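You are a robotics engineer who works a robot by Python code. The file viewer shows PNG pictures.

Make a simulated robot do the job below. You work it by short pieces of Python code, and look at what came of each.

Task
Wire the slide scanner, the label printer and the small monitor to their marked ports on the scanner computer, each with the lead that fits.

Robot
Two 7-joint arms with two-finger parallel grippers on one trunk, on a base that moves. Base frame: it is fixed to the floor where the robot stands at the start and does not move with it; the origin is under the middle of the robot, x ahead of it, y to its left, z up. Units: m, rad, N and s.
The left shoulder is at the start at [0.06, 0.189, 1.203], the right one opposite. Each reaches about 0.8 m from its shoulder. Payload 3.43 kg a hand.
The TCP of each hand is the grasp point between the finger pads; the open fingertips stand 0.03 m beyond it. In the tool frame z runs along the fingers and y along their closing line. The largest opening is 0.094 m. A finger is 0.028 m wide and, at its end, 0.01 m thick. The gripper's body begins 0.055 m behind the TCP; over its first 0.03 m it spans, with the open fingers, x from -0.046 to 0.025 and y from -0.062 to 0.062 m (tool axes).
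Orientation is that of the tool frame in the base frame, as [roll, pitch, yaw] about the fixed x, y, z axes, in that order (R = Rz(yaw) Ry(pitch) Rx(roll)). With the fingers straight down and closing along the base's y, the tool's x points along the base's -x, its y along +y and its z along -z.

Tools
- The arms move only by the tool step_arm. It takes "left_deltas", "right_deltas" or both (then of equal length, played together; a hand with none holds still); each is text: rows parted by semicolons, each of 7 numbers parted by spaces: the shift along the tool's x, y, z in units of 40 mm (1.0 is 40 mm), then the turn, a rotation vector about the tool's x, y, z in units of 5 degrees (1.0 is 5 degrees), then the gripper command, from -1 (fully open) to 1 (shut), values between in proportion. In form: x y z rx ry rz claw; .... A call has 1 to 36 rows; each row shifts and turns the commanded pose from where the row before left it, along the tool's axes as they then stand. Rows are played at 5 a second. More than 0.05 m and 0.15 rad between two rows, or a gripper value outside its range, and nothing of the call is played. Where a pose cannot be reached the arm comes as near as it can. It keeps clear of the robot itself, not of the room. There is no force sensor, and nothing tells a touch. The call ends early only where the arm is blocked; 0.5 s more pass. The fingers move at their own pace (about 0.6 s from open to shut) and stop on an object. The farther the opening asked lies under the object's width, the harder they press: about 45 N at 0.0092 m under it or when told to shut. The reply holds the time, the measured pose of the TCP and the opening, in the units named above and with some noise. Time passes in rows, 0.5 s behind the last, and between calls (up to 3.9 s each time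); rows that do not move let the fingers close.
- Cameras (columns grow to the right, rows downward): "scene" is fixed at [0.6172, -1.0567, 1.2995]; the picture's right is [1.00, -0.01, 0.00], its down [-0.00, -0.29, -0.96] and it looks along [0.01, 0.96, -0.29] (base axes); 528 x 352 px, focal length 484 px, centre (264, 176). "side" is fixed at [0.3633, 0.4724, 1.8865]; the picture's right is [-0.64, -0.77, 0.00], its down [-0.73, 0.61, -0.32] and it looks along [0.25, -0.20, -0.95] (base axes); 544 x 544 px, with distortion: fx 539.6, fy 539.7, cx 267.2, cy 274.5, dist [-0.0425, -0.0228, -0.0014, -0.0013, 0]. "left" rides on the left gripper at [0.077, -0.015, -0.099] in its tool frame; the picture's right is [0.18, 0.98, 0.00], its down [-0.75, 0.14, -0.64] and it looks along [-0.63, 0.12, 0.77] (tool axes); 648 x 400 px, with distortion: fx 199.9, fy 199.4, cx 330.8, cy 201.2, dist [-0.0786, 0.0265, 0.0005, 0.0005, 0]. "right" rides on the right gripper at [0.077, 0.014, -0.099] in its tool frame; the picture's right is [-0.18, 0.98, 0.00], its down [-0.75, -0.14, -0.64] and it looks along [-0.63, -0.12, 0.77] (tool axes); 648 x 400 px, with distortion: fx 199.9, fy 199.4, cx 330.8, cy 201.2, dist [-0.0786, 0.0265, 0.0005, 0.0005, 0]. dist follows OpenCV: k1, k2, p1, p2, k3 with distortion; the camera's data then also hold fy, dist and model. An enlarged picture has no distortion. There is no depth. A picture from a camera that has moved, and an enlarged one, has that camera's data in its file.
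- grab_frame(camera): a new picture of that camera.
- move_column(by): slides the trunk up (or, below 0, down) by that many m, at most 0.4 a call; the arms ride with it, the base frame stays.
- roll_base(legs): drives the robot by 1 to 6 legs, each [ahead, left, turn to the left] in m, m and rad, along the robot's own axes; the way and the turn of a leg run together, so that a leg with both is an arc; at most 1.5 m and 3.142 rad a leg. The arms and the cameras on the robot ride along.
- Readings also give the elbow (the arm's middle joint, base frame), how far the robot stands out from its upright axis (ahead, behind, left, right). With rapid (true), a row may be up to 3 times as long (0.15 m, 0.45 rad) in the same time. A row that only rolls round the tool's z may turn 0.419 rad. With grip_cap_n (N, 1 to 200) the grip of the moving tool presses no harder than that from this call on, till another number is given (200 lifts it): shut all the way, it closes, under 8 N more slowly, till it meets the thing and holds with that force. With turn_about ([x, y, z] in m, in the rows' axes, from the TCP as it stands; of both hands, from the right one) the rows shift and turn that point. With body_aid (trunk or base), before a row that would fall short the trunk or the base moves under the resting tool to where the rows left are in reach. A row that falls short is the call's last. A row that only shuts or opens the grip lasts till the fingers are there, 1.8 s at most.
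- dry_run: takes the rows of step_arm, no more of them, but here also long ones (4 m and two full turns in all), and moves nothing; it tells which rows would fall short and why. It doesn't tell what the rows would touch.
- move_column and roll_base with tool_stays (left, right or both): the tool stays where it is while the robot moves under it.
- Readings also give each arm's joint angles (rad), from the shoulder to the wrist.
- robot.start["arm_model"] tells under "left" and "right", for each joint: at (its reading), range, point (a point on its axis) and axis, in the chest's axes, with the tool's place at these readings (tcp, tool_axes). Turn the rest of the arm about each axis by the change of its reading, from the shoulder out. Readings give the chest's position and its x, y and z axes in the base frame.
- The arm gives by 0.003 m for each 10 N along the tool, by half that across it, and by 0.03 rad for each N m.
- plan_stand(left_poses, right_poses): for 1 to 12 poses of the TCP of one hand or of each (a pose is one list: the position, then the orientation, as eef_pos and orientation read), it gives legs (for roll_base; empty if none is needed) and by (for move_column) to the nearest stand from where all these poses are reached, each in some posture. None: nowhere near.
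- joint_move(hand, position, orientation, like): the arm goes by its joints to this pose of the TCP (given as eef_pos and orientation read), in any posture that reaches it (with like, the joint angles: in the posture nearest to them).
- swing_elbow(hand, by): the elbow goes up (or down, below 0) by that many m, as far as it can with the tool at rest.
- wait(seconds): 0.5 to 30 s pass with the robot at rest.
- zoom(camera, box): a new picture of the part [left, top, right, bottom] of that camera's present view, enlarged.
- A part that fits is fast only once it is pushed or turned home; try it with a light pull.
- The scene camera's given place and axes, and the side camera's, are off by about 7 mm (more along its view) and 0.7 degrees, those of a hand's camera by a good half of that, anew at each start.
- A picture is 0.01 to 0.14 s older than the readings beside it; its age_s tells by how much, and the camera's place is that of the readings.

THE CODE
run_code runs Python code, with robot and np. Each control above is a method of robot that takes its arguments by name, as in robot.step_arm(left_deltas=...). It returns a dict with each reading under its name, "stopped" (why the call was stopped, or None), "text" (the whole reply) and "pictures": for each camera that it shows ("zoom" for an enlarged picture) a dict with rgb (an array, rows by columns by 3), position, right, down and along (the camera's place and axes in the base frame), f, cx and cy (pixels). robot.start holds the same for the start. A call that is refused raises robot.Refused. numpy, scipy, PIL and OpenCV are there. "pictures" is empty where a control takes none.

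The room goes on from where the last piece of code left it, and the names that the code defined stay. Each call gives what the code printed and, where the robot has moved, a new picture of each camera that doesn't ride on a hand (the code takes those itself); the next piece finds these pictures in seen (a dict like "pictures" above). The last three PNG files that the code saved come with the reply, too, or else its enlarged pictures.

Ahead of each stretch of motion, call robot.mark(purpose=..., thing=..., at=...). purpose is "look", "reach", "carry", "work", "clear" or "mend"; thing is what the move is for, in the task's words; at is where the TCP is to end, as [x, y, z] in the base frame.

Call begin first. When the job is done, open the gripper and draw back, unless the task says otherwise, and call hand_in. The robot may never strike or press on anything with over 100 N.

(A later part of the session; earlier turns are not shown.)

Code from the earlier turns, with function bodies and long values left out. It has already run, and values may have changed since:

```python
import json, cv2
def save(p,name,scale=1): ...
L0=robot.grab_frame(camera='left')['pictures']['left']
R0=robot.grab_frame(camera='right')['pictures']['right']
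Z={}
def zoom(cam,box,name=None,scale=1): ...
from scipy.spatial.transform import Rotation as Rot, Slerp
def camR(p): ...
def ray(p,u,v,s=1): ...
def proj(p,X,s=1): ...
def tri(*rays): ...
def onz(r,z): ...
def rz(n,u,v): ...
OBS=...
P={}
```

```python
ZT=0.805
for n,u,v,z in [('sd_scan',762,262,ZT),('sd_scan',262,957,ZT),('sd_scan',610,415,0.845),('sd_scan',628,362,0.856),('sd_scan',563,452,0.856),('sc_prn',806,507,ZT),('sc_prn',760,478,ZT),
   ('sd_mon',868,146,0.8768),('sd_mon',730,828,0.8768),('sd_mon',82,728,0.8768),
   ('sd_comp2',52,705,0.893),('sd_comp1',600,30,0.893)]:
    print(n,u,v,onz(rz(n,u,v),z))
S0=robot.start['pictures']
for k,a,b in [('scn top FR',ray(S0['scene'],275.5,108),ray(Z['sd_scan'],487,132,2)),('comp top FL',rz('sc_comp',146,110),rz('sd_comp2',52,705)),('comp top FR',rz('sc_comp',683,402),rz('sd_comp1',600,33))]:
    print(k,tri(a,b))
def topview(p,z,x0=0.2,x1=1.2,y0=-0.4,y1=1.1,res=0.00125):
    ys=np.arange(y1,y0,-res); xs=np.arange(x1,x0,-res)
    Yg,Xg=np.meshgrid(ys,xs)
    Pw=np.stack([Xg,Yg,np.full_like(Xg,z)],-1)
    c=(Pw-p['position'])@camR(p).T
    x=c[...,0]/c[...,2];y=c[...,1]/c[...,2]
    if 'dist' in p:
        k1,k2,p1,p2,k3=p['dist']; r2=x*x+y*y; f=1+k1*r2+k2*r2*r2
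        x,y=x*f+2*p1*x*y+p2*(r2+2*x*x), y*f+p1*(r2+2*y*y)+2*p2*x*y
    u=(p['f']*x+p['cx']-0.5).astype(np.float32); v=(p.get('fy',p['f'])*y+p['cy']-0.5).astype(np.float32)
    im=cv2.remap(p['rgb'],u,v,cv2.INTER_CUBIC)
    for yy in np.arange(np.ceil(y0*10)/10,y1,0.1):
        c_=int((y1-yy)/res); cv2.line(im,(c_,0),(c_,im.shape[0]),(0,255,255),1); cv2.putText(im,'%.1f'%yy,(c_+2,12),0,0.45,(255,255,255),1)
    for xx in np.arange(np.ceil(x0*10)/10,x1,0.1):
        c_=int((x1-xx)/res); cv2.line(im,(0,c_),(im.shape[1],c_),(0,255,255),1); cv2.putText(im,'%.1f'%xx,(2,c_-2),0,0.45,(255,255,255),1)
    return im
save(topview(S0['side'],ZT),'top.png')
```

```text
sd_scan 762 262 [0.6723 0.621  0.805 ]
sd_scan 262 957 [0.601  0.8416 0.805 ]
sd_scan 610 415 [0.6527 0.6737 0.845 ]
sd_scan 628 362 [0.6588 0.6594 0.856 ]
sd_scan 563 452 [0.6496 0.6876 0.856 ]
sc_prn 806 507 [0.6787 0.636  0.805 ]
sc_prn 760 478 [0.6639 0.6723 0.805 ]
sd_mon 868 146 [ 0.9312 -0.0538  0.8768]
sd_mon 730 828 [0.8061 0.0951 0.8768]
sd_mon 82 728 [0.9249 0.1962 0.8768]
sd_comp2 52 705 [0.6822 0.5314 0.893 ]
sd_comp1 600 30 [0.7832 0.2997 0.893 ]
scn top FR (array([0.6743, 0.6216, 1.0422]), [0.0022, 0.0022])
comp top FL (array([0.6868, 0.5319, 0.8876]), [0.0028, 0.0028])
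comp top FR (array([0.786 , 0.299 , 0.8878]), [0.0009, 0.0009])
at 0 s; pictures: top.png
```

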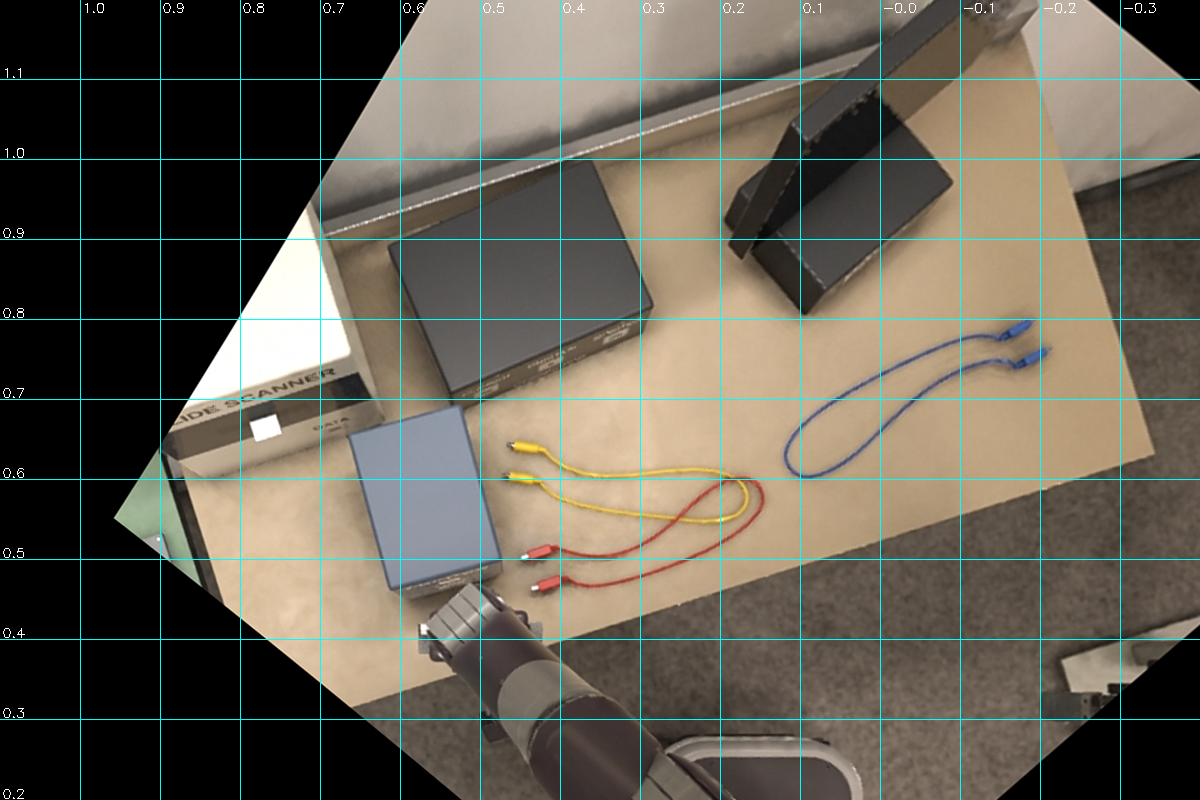

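```python
zoom('scene',[40,85,205,195],'sc_grR',2)
zoom('scene',[150,80,267,158],'sc_grL',2)
zoom('side',[195,405,315,525],'sd_grL',2)
```

```text
at 0 s; pictures: sc_grR.png, sc_grL.png, sd_grL.png
```

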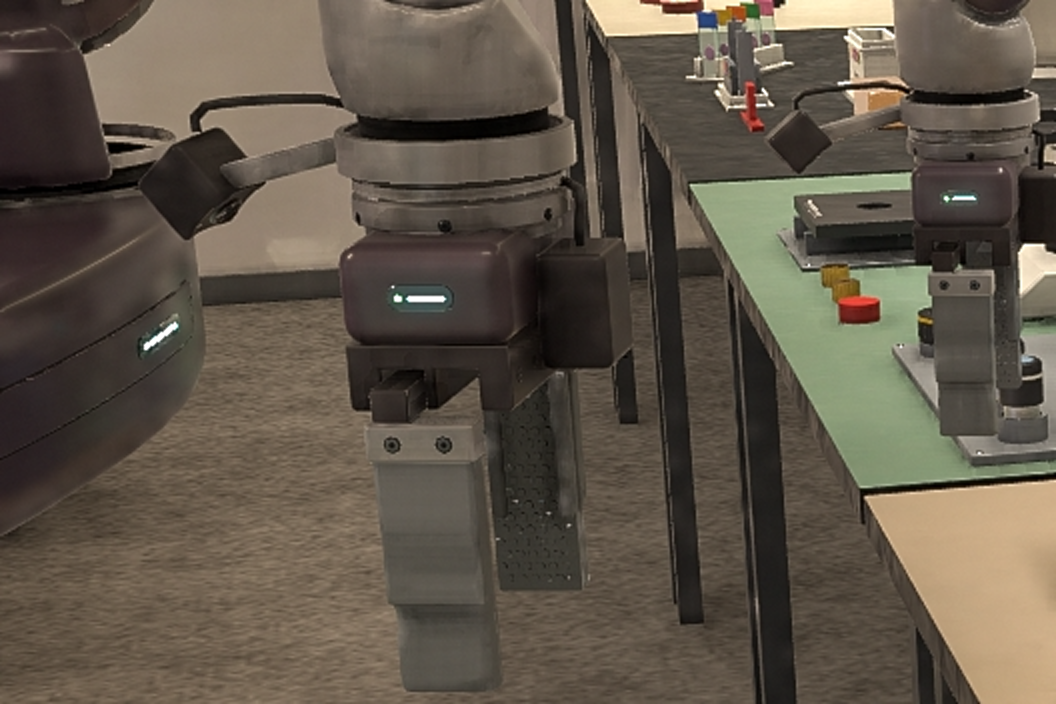

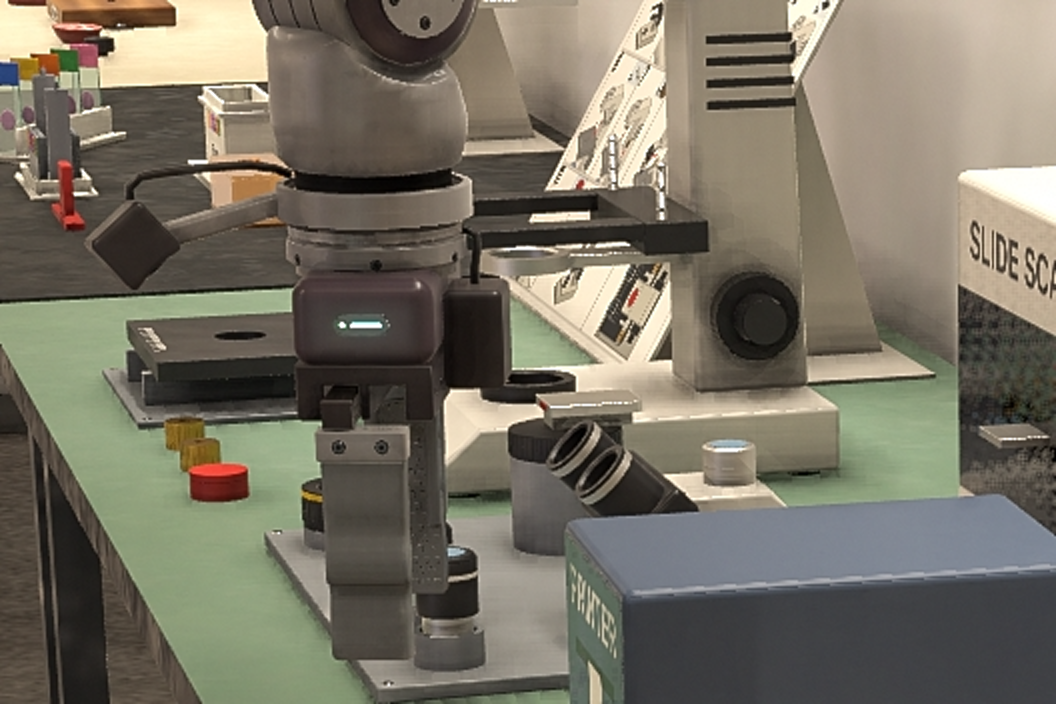

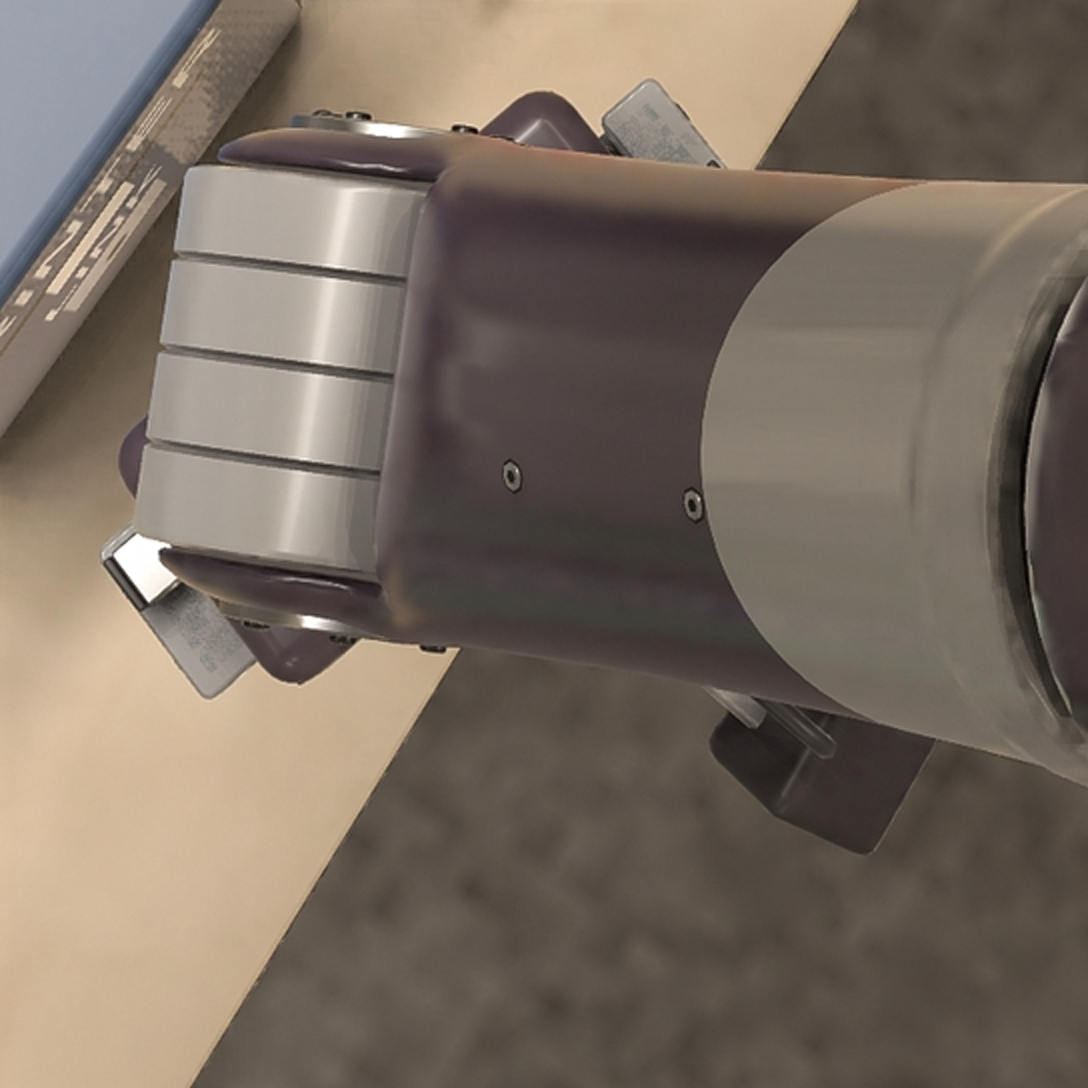

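```python
def pose(r,h): return np.array(r[h+'_eef_pos'],float), Rot.from_euler('xyz',r[h+'_orientation']).as_matrix()
st=robot.start
def totool(rayw,ps):
    o,d=rayw; p,R=ps; return R.T@(o-p),R.T@d
def onax(r,ax,val):
    o,d=r; return o+d*(val-o[ax])/d[ax]
pr=pose(st,'right'); pl=pose(st,'left')
print('hand cam right')
for nm,u,v,ax,val in [('plate top L',424,512,0,0.0225),('plate top R',920,455,0,0.0225),('plate base L',380,603,0,0.0225),('plate base R',981,562,0,0.0225),('purple L',388,620,0,0.025),('purple R',985,582,0,0.025),
    ('tipL inner',537,337,0,0.014),('tipL outer',518,340,0,0.014),('tipR inner',799,293,0,0.014),('tipR outer',822,291,0,0.014),('carrier R',962,431,0,0.015),('carrier R2',987,468,0,0.015),('carrier Rin',905,437,0,0.015),('step R',865,329,0,0.014)]:
    print(nm,onax(totool(ray(R0,u,v,2),pr),ax,val))
print('scene right')
for nm,u,v,val in [('tip',402,688,-0.057),('tip',497,688,-0.057),('step',388,603,-0.06),('step',483,603,-0.06),('carrier',368,428,-0.064),('carrier',472,462,-0.064),('plate',350,409,-0.048),('plate',511,409,-0.048),('plate',347,346,-0.048),('purple',341,260,-0.052),('purple',520,260,-0.052),('black',612,366,-0.025),('black',612,250,-0.025),('ring',335,150,0),('ring',574,140,0),('cam',140,186,0),('cam',190,238,0),('cam',215,128,0),('wrist',322,10,0),('wrist',560,70,0)]:
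    print(nm,onax(totool(rz('sc_grR',u,v),pr),1,val))
print('side left')
for nm,u,v,val in [('purple',545,92,-0.095),('purple',297,683,-0.095),('black',120,460,-0.095),('carrier',653,80,-0.05),('carrier',603,122,-0.05),('carrier',207,698,-0.05),('rail',102,555,-0.065),('rail',140,610,-0.065),('cam',711,745,-0.11),('cam',868,854,-0.11),('cam',778,815,-0.12)]:
    print(nm,onax(totool(rz('sd_grL',u,v),pl),2,val))
```

```text
hand cam right
plate top L [ 0.0225 -0.0415 -0.0571]
plate top R [ 0.0225  0.0459 -0.0574]
plate base L [ 0.0225 -0.041  -0.074 ]
plate base R [ 0.0225  0.045  -0.0756]
purple L [ 0.025  -0.0355 -0.0778]
purple R [ 0.025   0.0426 -0.0791]
tipL inner [ 0.014  -0.0416  0.0202]
tipL outer [ 0.014  -0.0488  0.0206]
tipR inner [0.014  0.0473 0.0203]
tipR outer [0.014  0.0543 0.0192]
carrier R [ 0.015   0.0604 -0.0471]
carrier R2 [ 0.015   0.0597 -0.0561]
carrier Rin [ 0.015   0.0499 -0.0467]
step R [ 0.014   0.058  -0.0061]
scene right
tip [ 0.0072 -0.057   0.0295]
tip [-0.021  -0.057   0.0296]
step [ 0.0078 -0.06    0.0021]
step [-0.0201 -0.06    0.0021]
carrier [ 0.0073 -0.064  -0.0519]
carrier [-0.0217 -0.064  -0.0418]
plate [ 0.0175 -0.048  -0.0537]
plate [-0.0296 -0.048  -0.0537]
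plate [ 0.0165 -0.048  -0.0725]
purple [ 0.0144 -0.052  -0.0987]
purple [-0.037  -0.052  -0.0987]
black [-0.0541 -0.025  -0.0614]
black [-0.0567 -0.025  -0.0966]
ring [ 0.0308  0.     -0.1224]
ring [-0.0413  0.     -0.1255]
cam [ 0.0906  0.     -0.1114]
cam [ 0.0773  0.     -0.0955]
cam [ 0.0661  0.     -0.129 ]
wrist [ 0.0306  0.     -0.1641]
wrist [-0.0387  0.     -0.1465]
side left
purple [-0.0201 -0.054  -0.095 ]
purple [ 0.0267  0.0367 -0.095 ]
black [-0.0193  0.0379 -0.095 ]
carrier [-0.0125 -0.0715 -0.05  ]
carrier [-0.0126 -0.06   -0.05  ]
carrier [ 0.018   0.0538 -0.05  ]
rail [-0.0111  0.0521 -0.065 ]
rail [ 0.      0.0525 -0.065 ]
cam [ 0.0765 -0.0099 -0.11  ]
cam [ 0.1048 -0.0188 -0.11  ]
cam [ 0.0906 -0.0117 -0.12  ]
at 0 s; pictures: none, as the robot has not moved
```

```python
zoom('left',[215,140,323,207],'l_red',2)
zoom('left',[295,165,403,232],'l_prn',2)
zoom('right',[500,190,648,281],'r_comp',2)
```

```text
at 0 s; pictures: l_red.png, l_prn.png, r_comp.png
```

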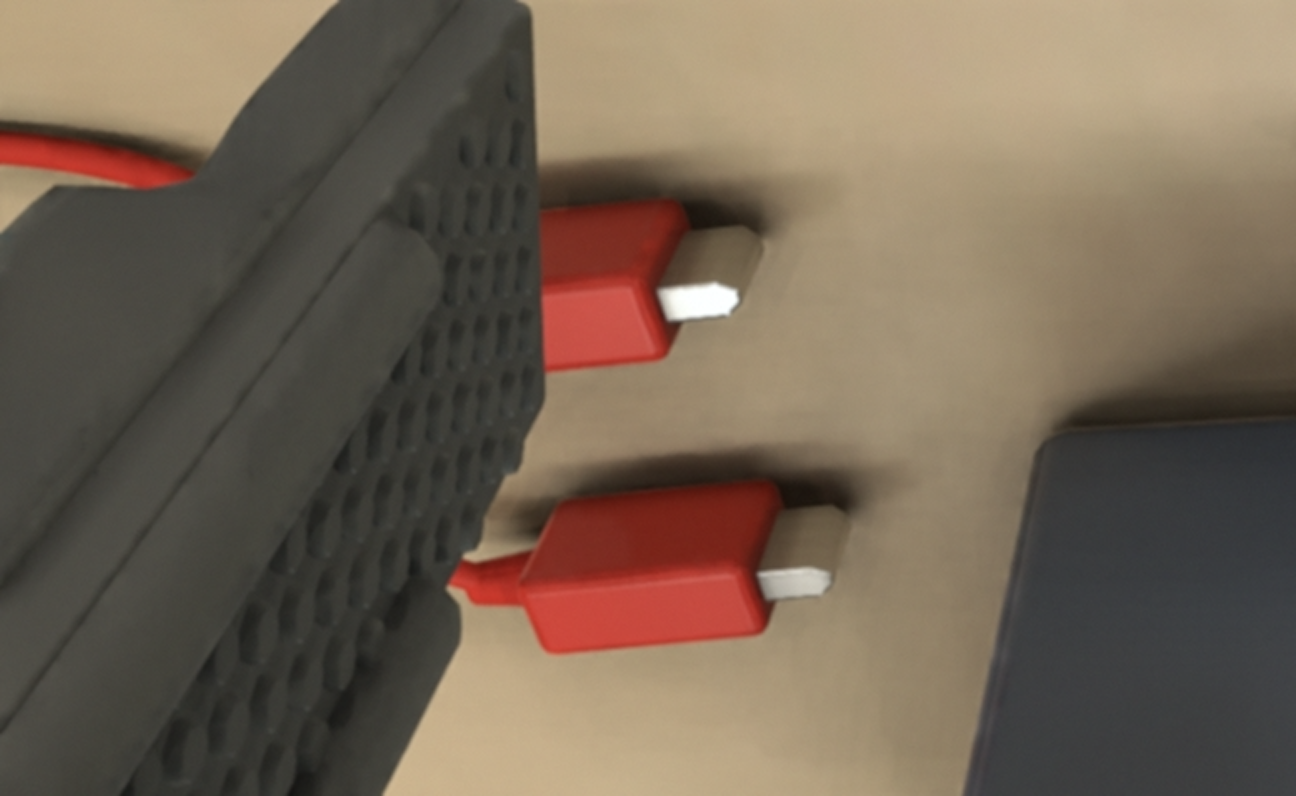

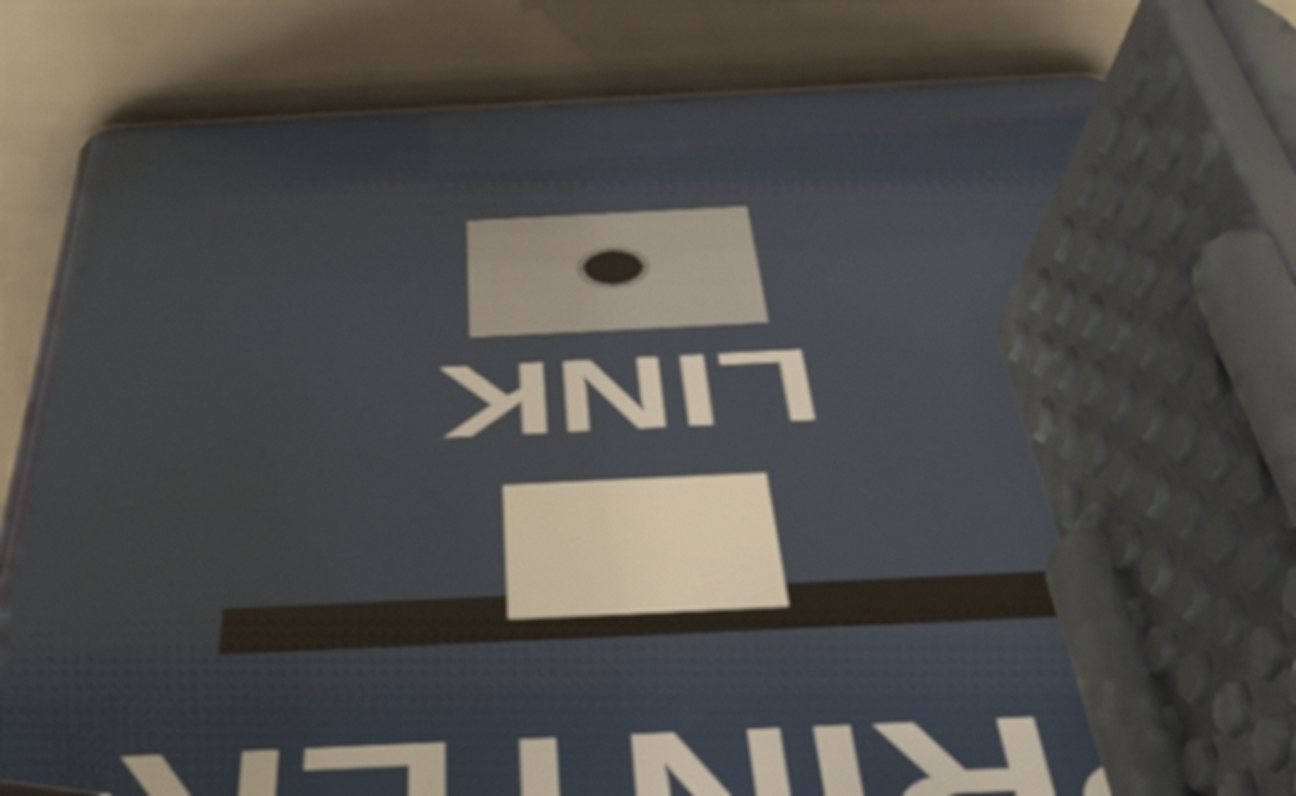

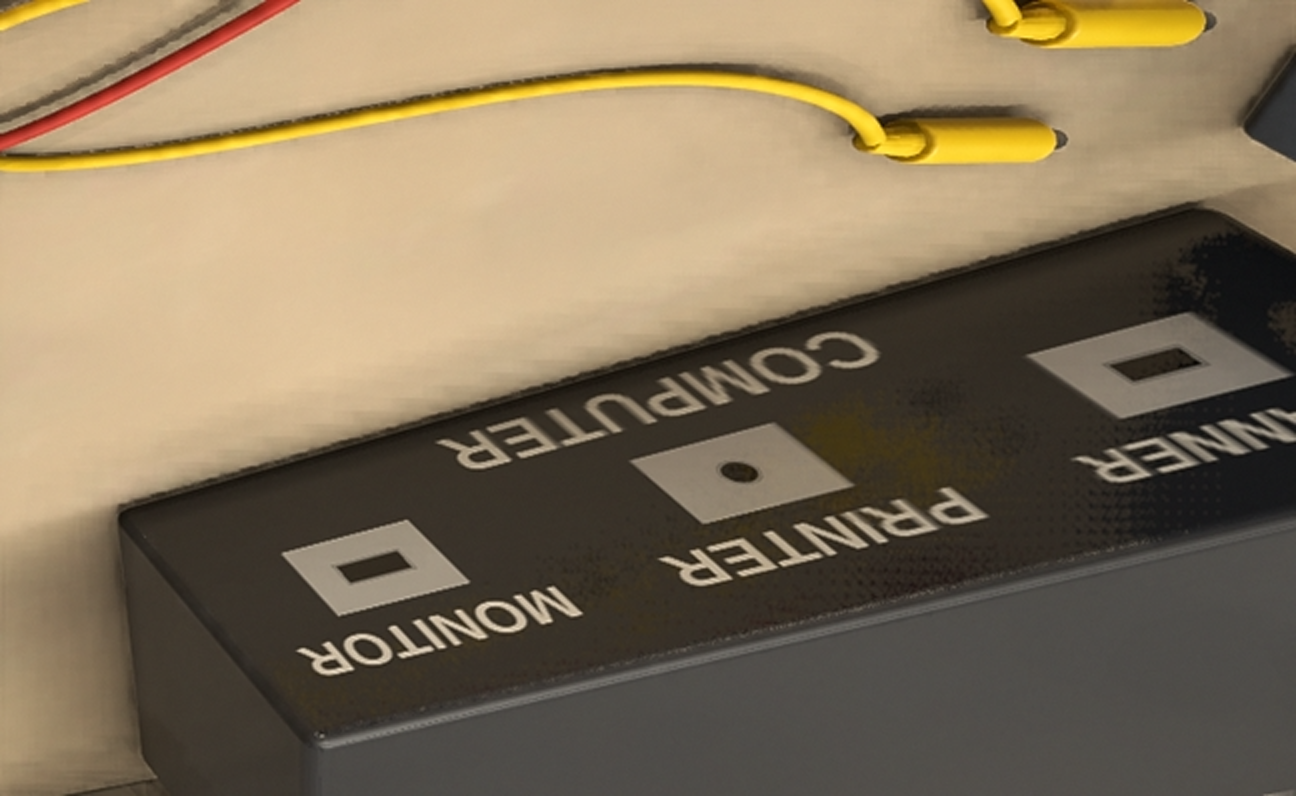

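```python
import time
from scipy.ndimage import map_coordinates, gaussian_filter
from scipy.optimize import least_squares
def edgefit(g,a,b,w=3.0,lo=0.15,hi=0.85,n=25):
    a=np.array(a,float);b=np.array(b,float);t=(b-a)/np.linalg.norm(b-a);nr=np.array([-t[1],t[0]])
    s=np.arange(-w,w+1e-6,0.1);prof=[];base=[]
    for f in np.linspace(lo,hi,n):
        q=a+(b-a)*f; pts=q+s[:,None]*nr
        v=map_coordinates(g,[pts[:,1]-0.5,pts[:,0]-0.5],order=3,mode='nearest'); prof.append(np.gradient(v)); base.append(q)
    prof=np.array(prof); sg=np.sign(prof.sum()); P_=[]
    for q,d in zip(base,prof*sg):
        d=np.clip(d-0.4*d.max(),0,None)
        if d.sum()>0: P_.append(q+nr*(d@s/d.sum()))
    P_=np.array(P_)
    for _ in range(3):
        m=P_.mean(0); V=np.linalg.svd(P_-m)[2]; e=np.abs((P_-m)@V[1]); P_=P_[e<=max(2.5*np.median(e),0.1)]
    return m,V[0]
def isect(l1,l2):
    t=np.linalg.solve(np.array([l1[1],-l2[1]]).T,l2[0]-l1[0]); return l1[0]+t[0]*l1[1]
def quad(p,c,s=2,w=2.5):
    g=gaussian_filter(p['rgb'].astype(float).mean(2),0.6); c=np.array(c,float)/s
    for _ in range(2):
        L=[edgefit(g,c[i],c[(i+1)%4],w) for i in range(4)]
        c=np.array([isect(L[i-1],L[i]) for i in range(4)])
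    return c
for n in Z: Z[n]['cam']={'sc':'scene','sd':'side','l':'left','r':'right'}[n.split('_')[0]]
for n in Z:
    if Z[n]['cam']=='left': Z[n]['tool']=pl
    if Z[n]['cam']=='right': Z[n]['tool']=pr
# corners in order TL,TR,BR,BL as seen from the front
PL=[('c_mon','sc_comp',[(532,476),(607,517),(604,620),(530,575)]),
('c_prn','sc_comp',[(349,367),(417,405),(415,503),(348,462)]),
('c_scn','sc_comp',[(182,269),(245,303),(244,401),(182,363)]),
('c_mon','sd_comp1',[(471,398),(565,242),(581,289),(489,443)]),
('c_prn','sd_comp1',[(216,828),(314,664),(336,703),(240,864)]),
('c_scn','sd_comp2',[(196,611),(299,440),(324,470),(224,638)]),
('c_mon','r_comp',[(470,582),(339,616),(282,552),(408,519)]),
('c_prn','r_comp',[(854,486),(704,524),(630,461),(776,422)]),
('c_scn','r_comp',[(1290,376),(1120,419),(1025,355),(1193,311)]),
('prn','l_prn',[(768,322),(470,337),(466,221),(747,206)]),
('prn','sc_ry',[(202,6),(224,40),(226,115),(205,80)]),
('mon','sc_mon',[(368,324),(514,379),(508,500),(361,444)]),
]
PLO=[]
for k,n,c in PL:
    q=quad(Z[n],c); PLO.append((k,n,q)); print(k,n,np.round(q*2-np.array(c),1).ravel())
zoom('side',[60,370,120,430],'sd_data',2); Z['sd_data']['cam']='side'
zoom('side',[222,355,282,415],'sd_red',2); Z['sd_red']['cam']='side'
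zoom('scene',[205,174,241,198],'sc_red',2); Z['sc_red']['cam']='scene'
```

```text
c_mon sc_comp [ 1.4 -0.2  0.   2.  -1.1 -0.4 -0.4 -0.4]
c_prn sc_comp [ 0.6  0.9 -1.   1.8  0.3  1.6 -0.5  0.9]
c_scn sc_comp [ 0.7  0.9 -0.1  3.4 -0.7 -1.8 -0.5 -1.7]
c_mon sd_comp1 [ 0.3  0.9 -0.6  0.2  0.1 -0.6  0.7 -0.1]
c_prn sd_comp1 [ 0.7 -0.1  0.1 -0.3 -0.2  0.1  0.3  0.5]
c_scn sd_comp2 [-0.9 -0.7 -2.5 -0.7 -0.3  0.8  0.4  0.8]
c_mon r_comp [ 1.   0.7 -0.6  0.3 -1.2  1.3 -0.5  0.6]
c_prn r_comp [ 0.9 -0.  -0.8  0.3 -0.7 -0.2 -2.2  0.2]
c_scn r_comp [ 3.3 -0.3  0.5  0.1  0.9  0.2 -4.2  0.8]
prn l_prn [ 0.9  0.5 -0.7  0.3  0.8 -0.3 -0.   0.4]
prn sc_ry [-1.1 -3.9 -0.1 -3.  -2.  -0.8 -0.5  3.4]
mon sc_mon [-0.8  1.2  0.2  0.1 -0.8  1.1 -0.3  1.3]
at 0 s; pictures: sd_data.png, sd_red.png, sc_red.png
```

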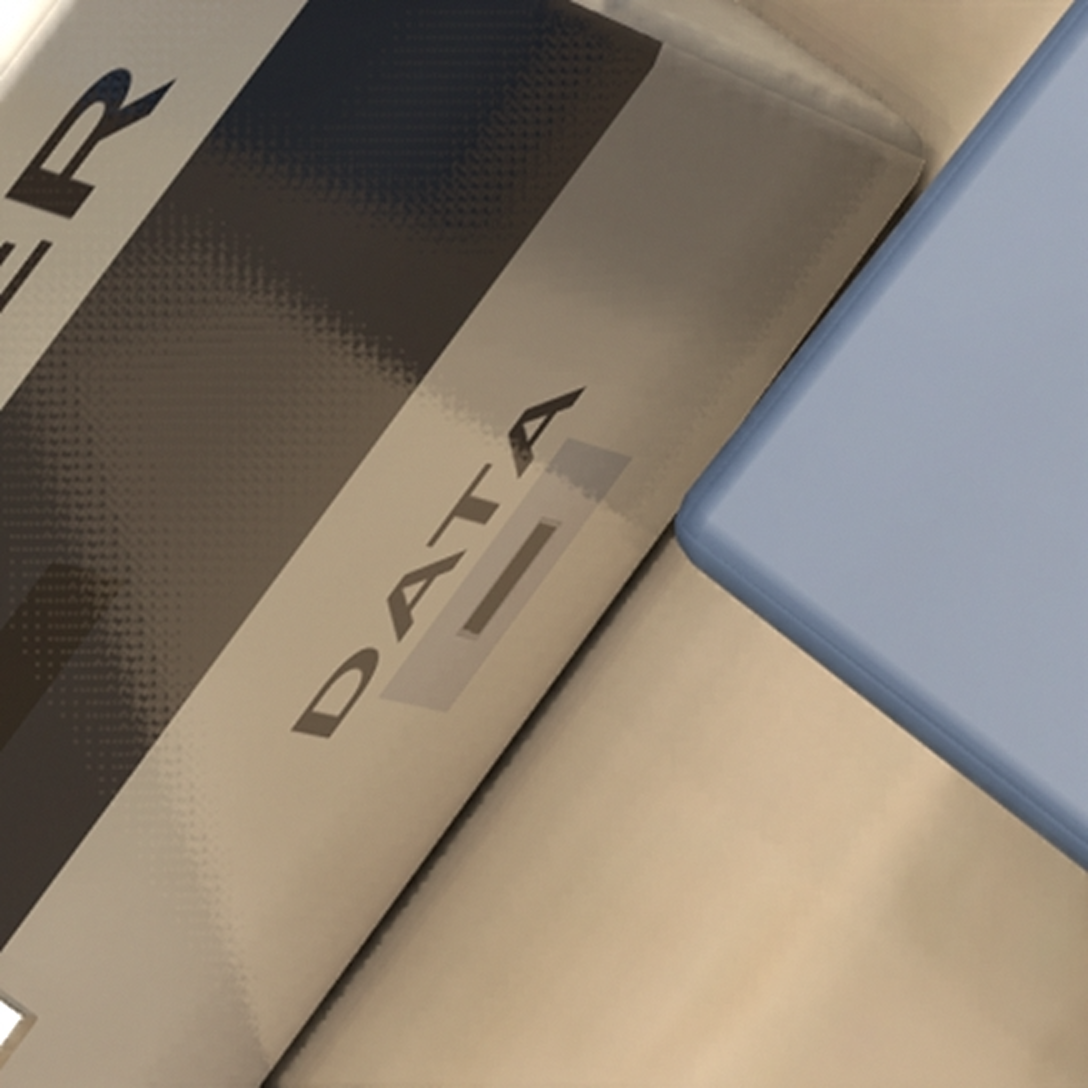

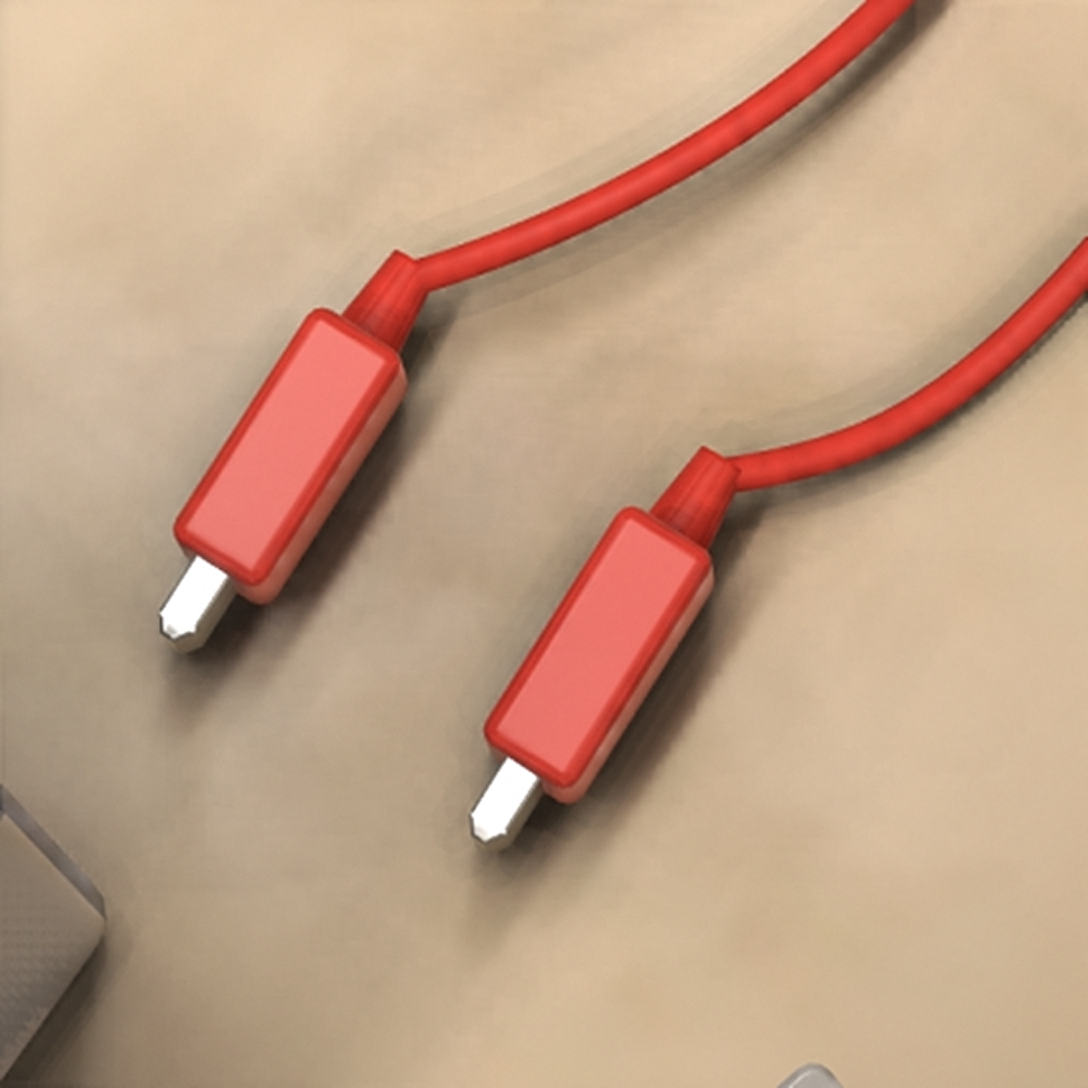

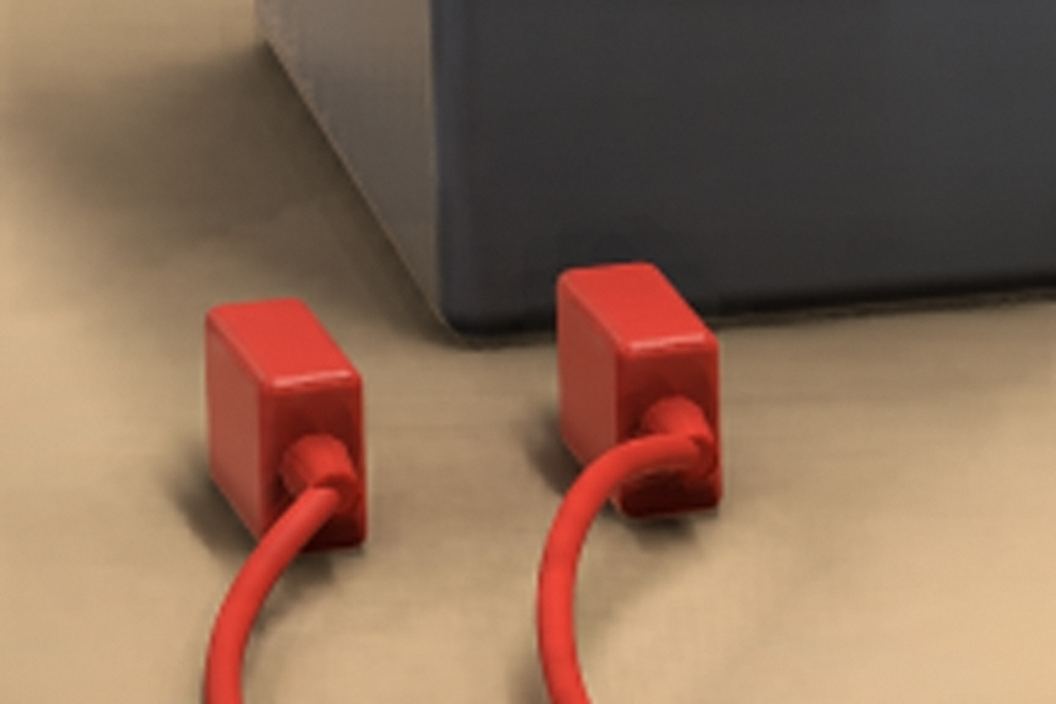

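```python
PLO.append(('scn','sd_data',np.array([(379,698),(567,437),(632,458),(448,712)])/2))
CAMS=['scene','side','left','right']
def corr(p,C=None):
    C=CAL if C is None else C
    d=C[p['cam']]; R=camR(p)
    q=dict(p); q['position']=np.array(p['position'])+R.T@d[:3]
    R2=Rot.from_rotvec(d[3:]).as_matrix()@R
    if 'dR' in p and p['dR'] is not None: pass
    q['right'],q['down'],q['along']=R2; return q
def fr(yaw): return np.array([np.cos(yaw),np.sin(yaw),0]),np.array([-np.sin(yaw),np.cos(yaw),0]),np.array([0,0,1.])
def platec(c,yaw,w,h):
    a,l,u=fr(yaw); return np.array([c+l*w/2+u*h/2,c-l*w/2+u*h/2,c-l*w/2-u*h/2,c+l*w/2-u*h/2])
def projn(p,X):
    X=np.atleast_2d(X); c=(X-p['position'])@camR(p).T; x=c[:,0]/c[:,2]; y=c[:,1]/c[:,2]
    if 'dist' in p:
        k1,k2,p1,p2,k3=p['dist']; r2=x*x+y*y; f=1+k1*r2+k2*r2*r2
        x,y=x*f+2*p1*x*y+p2*(r2+2*x*x), y*f+p1*(r2+2*y*y)+2*p2*x*y
    return np.stack([p['f']*x+p['cx'],p.get('fy',p['f'])*y+p['cy']],1)
Z['L0']=dict(L0,cam='left',tool=pl); Z['R0']=dict(R0,cam='right',tool=pr)
for n in ['sc_grR','sc_grL']: Z[n]['cam']='scene'
Z['sd_grL']['cam']='side'
FREE={k:OBS[k] for k in ['b1tip','b2tip','b1rear','b2rear','p_FR_top','p_FL_top','p_BR_top','p_BL_top','m_FL_top','y1boot','y2boot']}
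FREE['r1tip']=[('sd_red',173,632),('l_red',829,580)]
FREE['r2tip']=[('sd_red',483,833),('l_red',738,298)]
FREE['r1rear']=[('sd_red',358,338),('sc_red',670,342),('l_red',543,620)]
FREE['r2rear']=[('sd_red',665,537),('sc_red',312,378)]
FREE['r1front']=[('sd_red',221,555),('sc_red',606,269),('l_red',748,602)]
FREE['r2front']=[('sd_red',530,758),('sc_red',254,304),('l_red',648,322)]
FREE['y1boot']=FREE['y1boot']+[('r_comp',868,145)]
FREE['y2boot']=FREE['y2boot']+[('r_comp',1002,27)]
FREE['y1tip']=[('sd_comp2',616,737),('r_comp',1064,140)]
FREE['y2tip']=[('sd_comp2',726,934),('r_comp',1213,21)]
TOOLP=[('sc_grR',pr,(0.014,-0.055,0.03),(402,688),.0015),('sc_grR',pr,(-0.014,-0.055,0.03),(497,688),.0015),
('sc_grL',pl,(0.014,-0.055,0.03),(335,658),.0015),('sc_grL',pl,(-0.014,-0.055,0.03),(411,658),.0015),
('sd_grL',pl,(-0.014,-0.0615,-0.052),(653,80),.0015),('sd_grL',pl,(0.014,0.0615,-0.052),(207,698),.0015),
('R0',pr,(0.013,-0.047,0.029),(537,337),.0015),('R0',pr,(0.013,0.047,0.029),(799,293),.0015),
('L0',pl,(0.013,-0.047,0.029),(514,279),.0015),('L0',pl,(0.013,0.047,0.029),(781,330),.0015)]
def ba(verbose=True):
    names=list(FREE)
    X0=[tri(*[rz(*a) for a in FREE[k]])[0] for k in names]
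    x0=np.r_[np.zeros(24),0.845,0.032,0.022,0.085, 0.7337,0.4144,np.radians(23), 0.4716,0.535,np.radians(15), 0.8415,0.05,np.radians(40), 0.653,0.675,np.radians(18), np.ravel(X0)]
    def unpack(x):
        C={c:x[6*i:6*i+6] for i,c in enumerate(CAMS)}
        zp,w,h,sp=x[24:28]; D={}
        a,l,u=fr(x[30]); c=np.r_[x[28:30],zp]
        D['c_prn']=(c,x[30]);D['c_scn']=(c+l*sp,x[30]);D['c_mon']=(c-l*sp,x[30])
        for i,k in enumerate(['prn','mon','scn']): D[k]=(np.r_[x[31+3*i:33+3*i],zp],x[33+3*i])
        return C,D,w,h,dict(zip(names,x[40:].reshape(-1,3)))
    def res(x):
        C,D,w,h,F=unpack(x); r=[]
        for c in CAMS:
            s=(0.005,0.008) if c in('scene','side') else (0.003,0.005)
            r+=list(C[c][:3]/s[0])+list(C[c][3:]/s[1])
        Q={}
        def cz(n):
            if n not in Q: Q[n]=corr(Z[n],C)
            return Q[n]
        for k,n,q in PLO:
            r+=list((projn(cz(n),platec(*D[k],w,h))-q).ravel()/0.7)
        for k in names:
            for n,u,v in FREE[k]: r+=list((projn(cz(n),F[k])[0]-np.array([u,v])/2)/2.0)
        for n,ps,t,uv,s in TOOLP:
            X=ps[0]+ps[1]@np.array(t); dpt=np.linalg.norm(X-Z[n]['position'])
            r+=list((projn(cz(n),X)[0]-np.array(uv)/2)/(s*Z[n]['f']/dpt))
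        for grp in (['p_FR_top','p_FL_top','p_BR_top','p_BL_top'],['r1rear','r2rear','r1front','r2front'],['b1rear','b2rear'],['y1boot','y2boot','y1tip','y2tip']):
            zz=np.array([F[k][2] for k in grp]); r+=list((zz-zz.mean())/0.0006)
        # printer yaw from its long sides, monitor and scanner yaw from their front edges
        for a_,b_ in (('p_FR_top','p_BR_top'),('p_FL_top','p_BL_top')):
            d=F[b_]-F[a_]; r.append((np.arctan2(d[1],d[0])-D['prn'][1])/0.005)
        d=onz(ray(cz('sd_mon'),730,828,2),0.877)-onz(ray(cz('sd_mon'),868,146,2),0.877); r.append((np.arctan2(d[1],d[0])-np.pi/2-D['mon'][1])/0.007)
        d=onz(ray(cz('sd_data'),0,950,2),0.92)-onz(ray(cz('sd_data'),655,66,2),0.92); r.append((np.arctan2(d[1],d[0])-np.pi/2-D['scn'][1])/0.005)
        return np.array(r)
    s=least_squares(res,x0,loss='soft_l1',x_scale=0.01)
    C,D,w,h,F=unpack(s.x)
    if verbose:
        print('cost',s.cost,len(s.fun),'w,h,sp',w,h,s.x[27])
        for c in C: print(c,C[c][:3]*1000,np.degrees(C[c][3:]))
        for k in D: print(k,D[k][0],np.degrees(D[k][1]))
        for k in F: print(k,F[k])
    return C,D,w,h,F,s
CAL,DEV,PW,PH,F,s=ba()
print(np.round(s.fun[np.abs(s.fun)>2],1),np.where(np.abs(s.fun)>2))
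```

```text
cost 19.53534928815158 252 w,h,sp 0.03202659421872915 0.022094602785402886 0.08486019163400409
scene [-6.0601 -4.9929 -7.5572] [ 0.2865 -0.1457 -0.0026]
side [-3.0061 -0.6215  1.7353] [ 0.3158  0.2466 -0.4498]
left [4.4944 2.3774 2.2975] [-0.0505 -0.0314  0.171 ]
right [-1.7955 -2.8041 -1.0349] [0.1982 0.0763 0.2344]
c_prn [0.7352 0.4224 0.8403] 22.779726106161373
c_scn [0.7023 0.5006 0.8403] 22.779726106161373
c_mon [0.768  0.3441 0.8403] 22.779726106161373
prn [0.4691 0.5429 0.8403] 14.529740923572653
mon [0.8417 0.0578 0.8403] 39.76514308801015
scn [0.6591 0.6838 0.8403] 17.264424045890202
b1tip [ 0.7943 -0.1762  0.8144]
b2tip [ 0.7587 -0.1951  0.8143]
b1rear [ 0.7769 -0.1439  0.8164]
b2rear [ 0.7419 -0.1627  0.8163]
p_FR_top [0.4875 0.4838 0.9381]
p_FL_top [0.4559 0.6041 0.9382]
p_BR_top [0.6558 0.5276 0.9383]
p_BL_top [0.624  0.6476 0.9383]
m_FL_top [0.8064 0.1028 0.8722]
y1boot [0.6396 0.428  0.8065]
y2boot [0.6012 0.4337 0.8065]
r1tip [0.5037 0.4586 0.8173]
r2tip [0.4658 0.4465 0.8164]
r1rear [0.5149 0.4237 0.8204]
r2rear [0.4768 0.4116 0.8205]
r1front [0.5064 0.4495 0.8206]
r2front [0.4683 0.4376 0.8206]
y1tip [0.6469 0.4759 0.8068]
y2tip [0.6085 0.482  0.8068]
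[] (array([], dtype=int64),)
at 0 s; pictures: none, as the robot has not moved
```

```python
ZT=0.800
def cz(n): return corr(Z[n])
def onplane(r,p0,n):
    o,d=r; return o+d*((p0-o)@n)/(d@n)
def rc(n,u,v,s=2): return ray(cz(n),u,v,s)
# red r1
d=F['r1front']-F['r1rear']; yr1=np.arctan2(d[1],d[0]); d=F['r2front']-F['r2rear']; yr2=np.arctan2(d[1],d[0]); print(np.degrees([yr1,yr2]))
a,l,u=fr(yr1); c=F['r1front']
for nm,uv,off in [('blade top',(758,572),0.00225),('blade bot',(784,508),0.00225),('blade tip',(818,567),0.00225),('body bot f',(772,481),0.005),('body bot r',(558,500),0.005),('body top r',(522,590),0.005),('body top f',(745,570),0.005)]:
    X=onplane(rc('l_red',*uv),c+l*off,l); print('red',nm,np.array([(X-c)@a,X[2]]))
for nm,uv in [('TLr',(320,305)),('TRr',(403,357)),('TLf',(171,532)),('TRf',(258,590)),('bl',(197,556)),('br',(231,576)),('tip',(173,636)),('boot',(414,258))]:
    X=onz(rc('sd_red',*uv),0.819 if nm[0]=='T' else 0.816 if nm!='boot' else 0.81); print('red top',nm,np.array([(X-c)@a,(X-c)@l]))
d=F['b1tip']-F['b1rear']; yb1=np.arctan2(d[1],d[0]); print(np.degrees(yb1))
a,l,u=fr(yb1); c=F['b1rear']
for nm,uv,off in [('blade top',(643,402),0.00225),('blade bot',(643,485),0.00225),('body top f',(625,388),0.0045),('body bot f',(625,488),0.0045),('body top r',(508,306),0.0045),('body bot r',(507,403),0.0045)]:
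    X=onplane(rc('sc_blue',*uv),c-l*off,l); print('blue',nm,np.array([(X-c)@a,X[2]]))
for nm,uv in [('TLr',(391,425)),('TRr',(441,438)),('TLf',(442,287)),('TRf',(494,300)),('bl',(461,288)),('br',(486,296)),('tip',(484,258))]:
    X=onz(rc('sd_blue',*uv),0.8155 if nm[0]=='T' else 0.8144); print('blue top',nm,np.array([(X-c)@a,(X-c)@l]))
for k,n,pts in [('c_mon','r_comp',[(413,568),(349,585),(337,568),(398,550)]),('c_scn','r_comp',[(1201,363),(1132,381),(1109,366),(1178,347)]),('mon','sc_mon',[(401,385),(471,411),(469,441),(399,415)]),('scn','sd_data',[(463,631),(541,522),(556,525),(478,637)]),('prn','l_prn',[(584,268),(643,266),(613,250),(613,285)])]:
    c,y=DEV[k]; a,l,u=fr(y)
    print(k,[np.round(np.array([(X-c)@l,(X-c)@u])*1000,1) for X in [onplane(rc(n,*q),c,a) for q in pts]])
```

```text
[108.2166 108.2638]
red blade top [0.0012 0.8176]
red blade bot [0.0016 0.8035]
red blade tip [0.009  0.8179]
red body bot f [0.0003 0.801 ]
red body bot r [-0.029   0.7999]
red body top r [-0.0279  0.8201]
red body top f [0.0011 0.821 ]
red top TLr [-0.0283 -0.0055]
red top TRr [-0.0283  0.0052]
red top TLf [ 0.0008 -0.006 ]
red top TRf [0.001  0.0053]
red top bl [ 0.0013 -0.0026]
red top br [0.0011 0.0017]
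red top tip [ 0.0098 -0.0002]
red top boot [-0.0389 -0.0006]
-61.65307888599057
blue blade top [0.029  0.8145]
blue blade bot [0.03   0.8019]
blue body top f [0.0276 0.8166]
blue body bot f [0.0288 0.8014]
blue body top r [0.0006 0.8169]
blue body bot r [0.0014 0.8017]
blue top TLr [-0.001   0.0042]
blue top TRr [-0.0003 -0.0046]
blue top TLf [0.0284 0.0048]
blue top TRf [ 0.0291 -0.0044]
blue top bl [0.0302 0.0018]
blue top br [ 0.0302 -0.0028]
blue top tip [ 0.0374 -0.    ]
c_mon [array([7.7, 2.9]), array([-8.1,  3.1]), array([-7.3, -2.6]), array([ 8.2, -3.2])]
c_scn [array([6.6, 2.4]), array([-6.6,  2.4]), array([-6.6, -2.8]), array([ 6.9, -3. ])]
mon [array([8.1, 2.6]), array([-7.3,  2.6]), array([-7.2, -2.9]), array([ 8.1, -3. ])]
scn [array([6.9, 1.1]), array([-6.5,  1.4]), array([-6.7, -3.3]), array([ 7.2, -4.3])]
prn [array([-3.1, -0.6]), array([ 3.4, -0.4]), array([ 0.3, -3.7]), array([-0.1,  2.9])]
at 0 s; pictures: none, as the robot has not moved
```

```python
r=robot.grab_frame(camera='left'); print(r.keys())
rs=[robot.grab_frame(camera='left') for _ in range(5)]
for r in rs: print(r.get('clock'),r.get('left_eef_pos'),r.get('left_orientation'),r.get('left_joint angles'),r['pictures']['left']['position'],r['pictures']['left']['along'])
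AM=st['arm_model']
def fk_chest(h,q):
    m=AM[h]; R=np.eye(3); t=np.zeros(3); pts=[]
    for i in range(7):
        p=np.array(m['point'][i]); ax=np.array(m['axis'][i]); ax=ax/np.linalg.norm(ax)
        pts.append(R@p+t)
        Ri=Rot.from_rotvec(ax*(q[i]-m['at'][i])).as_matrix()
        t=R@(p-Ri@p)+t; R=R@Ri
    return R@np.array(m['tcp'])+t, R@np.array(m['tool_axes']).T, np.array(pts)
def Rz(a): return Rot.from_euler('z',a).as_matrix()
def fk(h,q,stand):
    x,y,hd,z=stand; p,R,pts=fk_chest(h,q); B=Rz(hd); o=np.array([x+0.002,y+0.0015,z])
    return o+B@p,B@R,o+pts@B.T
def ik(h,p,R,stand,q0,wq=0.01):
    lo,hi=np.array(AM[h]['range']).T; q0=np.clip(q0,lo+1e-3,hi-1e-3)
    def f(q):
        a,b,_=fk(h,q,stand); return np.r_[(a-p)*10,Rot.from_matrix(b@R.T).as_rotvec()*2,(q-q0)*wq]
    s=least_squares(f,q0,bounds=(lo,hi),max_nfev=60); return s.x,np.linalg.norm(s.fun[:3])/10,np.linalg.norm(s.fun[3:6])/2
print(fk('left',st['left_joint angles'],(0,0,0,1.2021))[:2])
UP=np.array([0,0,1.])
def Rgrip(a,top,psi,cam):
    # a: plug axis, top: side of the plug the hand comes from, psi: angle between fingers and plug axis, cam: +1 camera on the far/top side, -1 on the cable side
    z=np.cos(psi)*a-np.sin(psi)*top; x=cam*(np.sin(psi)*a+np.cos(psi)*top); return np.column_stack([x,np.cross(z,x),z])
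for k,(n,uv) in {'blue':('side',[(356,131),(345,143),(333,160),(322,183),(314,205),(310,225),(312,241),(322,248),(333,243),(342,227),(345,207),(346,185),(351,163),(360,145),(374,137)]),
  'red':('side',[(245,370),(262,364),(277,350),(287,325),(290,300),(295,278),(308,266),(321,270),(324,285),(318,310),(304,338),(288,363),(275,377),(262,381)]),
  'yel':('side',[(202,330),(220,327),(245,312),(270,289),(290,275),(306,272),(315,282),(311,295),(290,310),(260,328),(230,346),(211,346)])}.items():
    q=np.array([onz(ray(corr(dict(S0[n],cam=n)),*a),0.802) for a in uv]); print(k,np.linalg.norm(np.diff(q,axis=0),axis=1).sum())
print('tray',tri(rc('sd_scan',430,576),rc('sc_prn',650,38)),tri(rc('sd_scan',355,679),rc('sc_prn',624,25)))
print('screen',tri(rc('sd_mon',215,388),ray(corr(dict(S0['scene'],cam='scene')),338.5,99)),tri(rc('sd_mon',305,960),ray(corr(dict(S0['scene'],cam='scene')),335,178)))
print('screen far',onz(ray(corr(dict(S0['scene'],cam='scene')),459,114),1.135))
```

```text
dict_keys(['stopped', 'text', 'taken', 'pictures'])
None None None None [0.3211 0.4897 1.0516] [ 0.6283  0.1191 -0.7688]
None None None None [0.3211 0.4897 1.0516] [ 0.6283  0.1191 -0.7688]
None None None None [0.3211 0.4897 1.0516] [ 0.6283  0.1191 -0.7688]
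None None None None [0.3211 0.4897 1.0516] [ 0.6283  0.1191 -0.7688]
None None None None [0.3211 0.4897 1.0516] [ 0.6283  0.1191 -0.7688]
(array([0.3975, 0.5029, 0.9548]), array([[-1.    ,  0.    ,  0.0011],
       [-0.    ,  1.    ,  0.0009],
       [-0.0011,  0.0009, -1.    ]]))
blue 0.6529934756160036
red 0.5854394282647387
yel 0.5515609973574216
tray (array([0.6244, 0.7198, 0.9479]), [0.0001, 0.0001]) (array([0.6156, 0.7485, 0.9469]), [0.0001, 0.0001])
screen (array([0.8246, 0.21  , 1.1289]), [0.0002, 0.0002]) (array([0.8254, 0.2114, 0.9112]), [0.0003, 0.0003])
screen far [ 1.034  -0.0604  1.135 ]
at 0 s; pictures: none, as the robot has not moved
```

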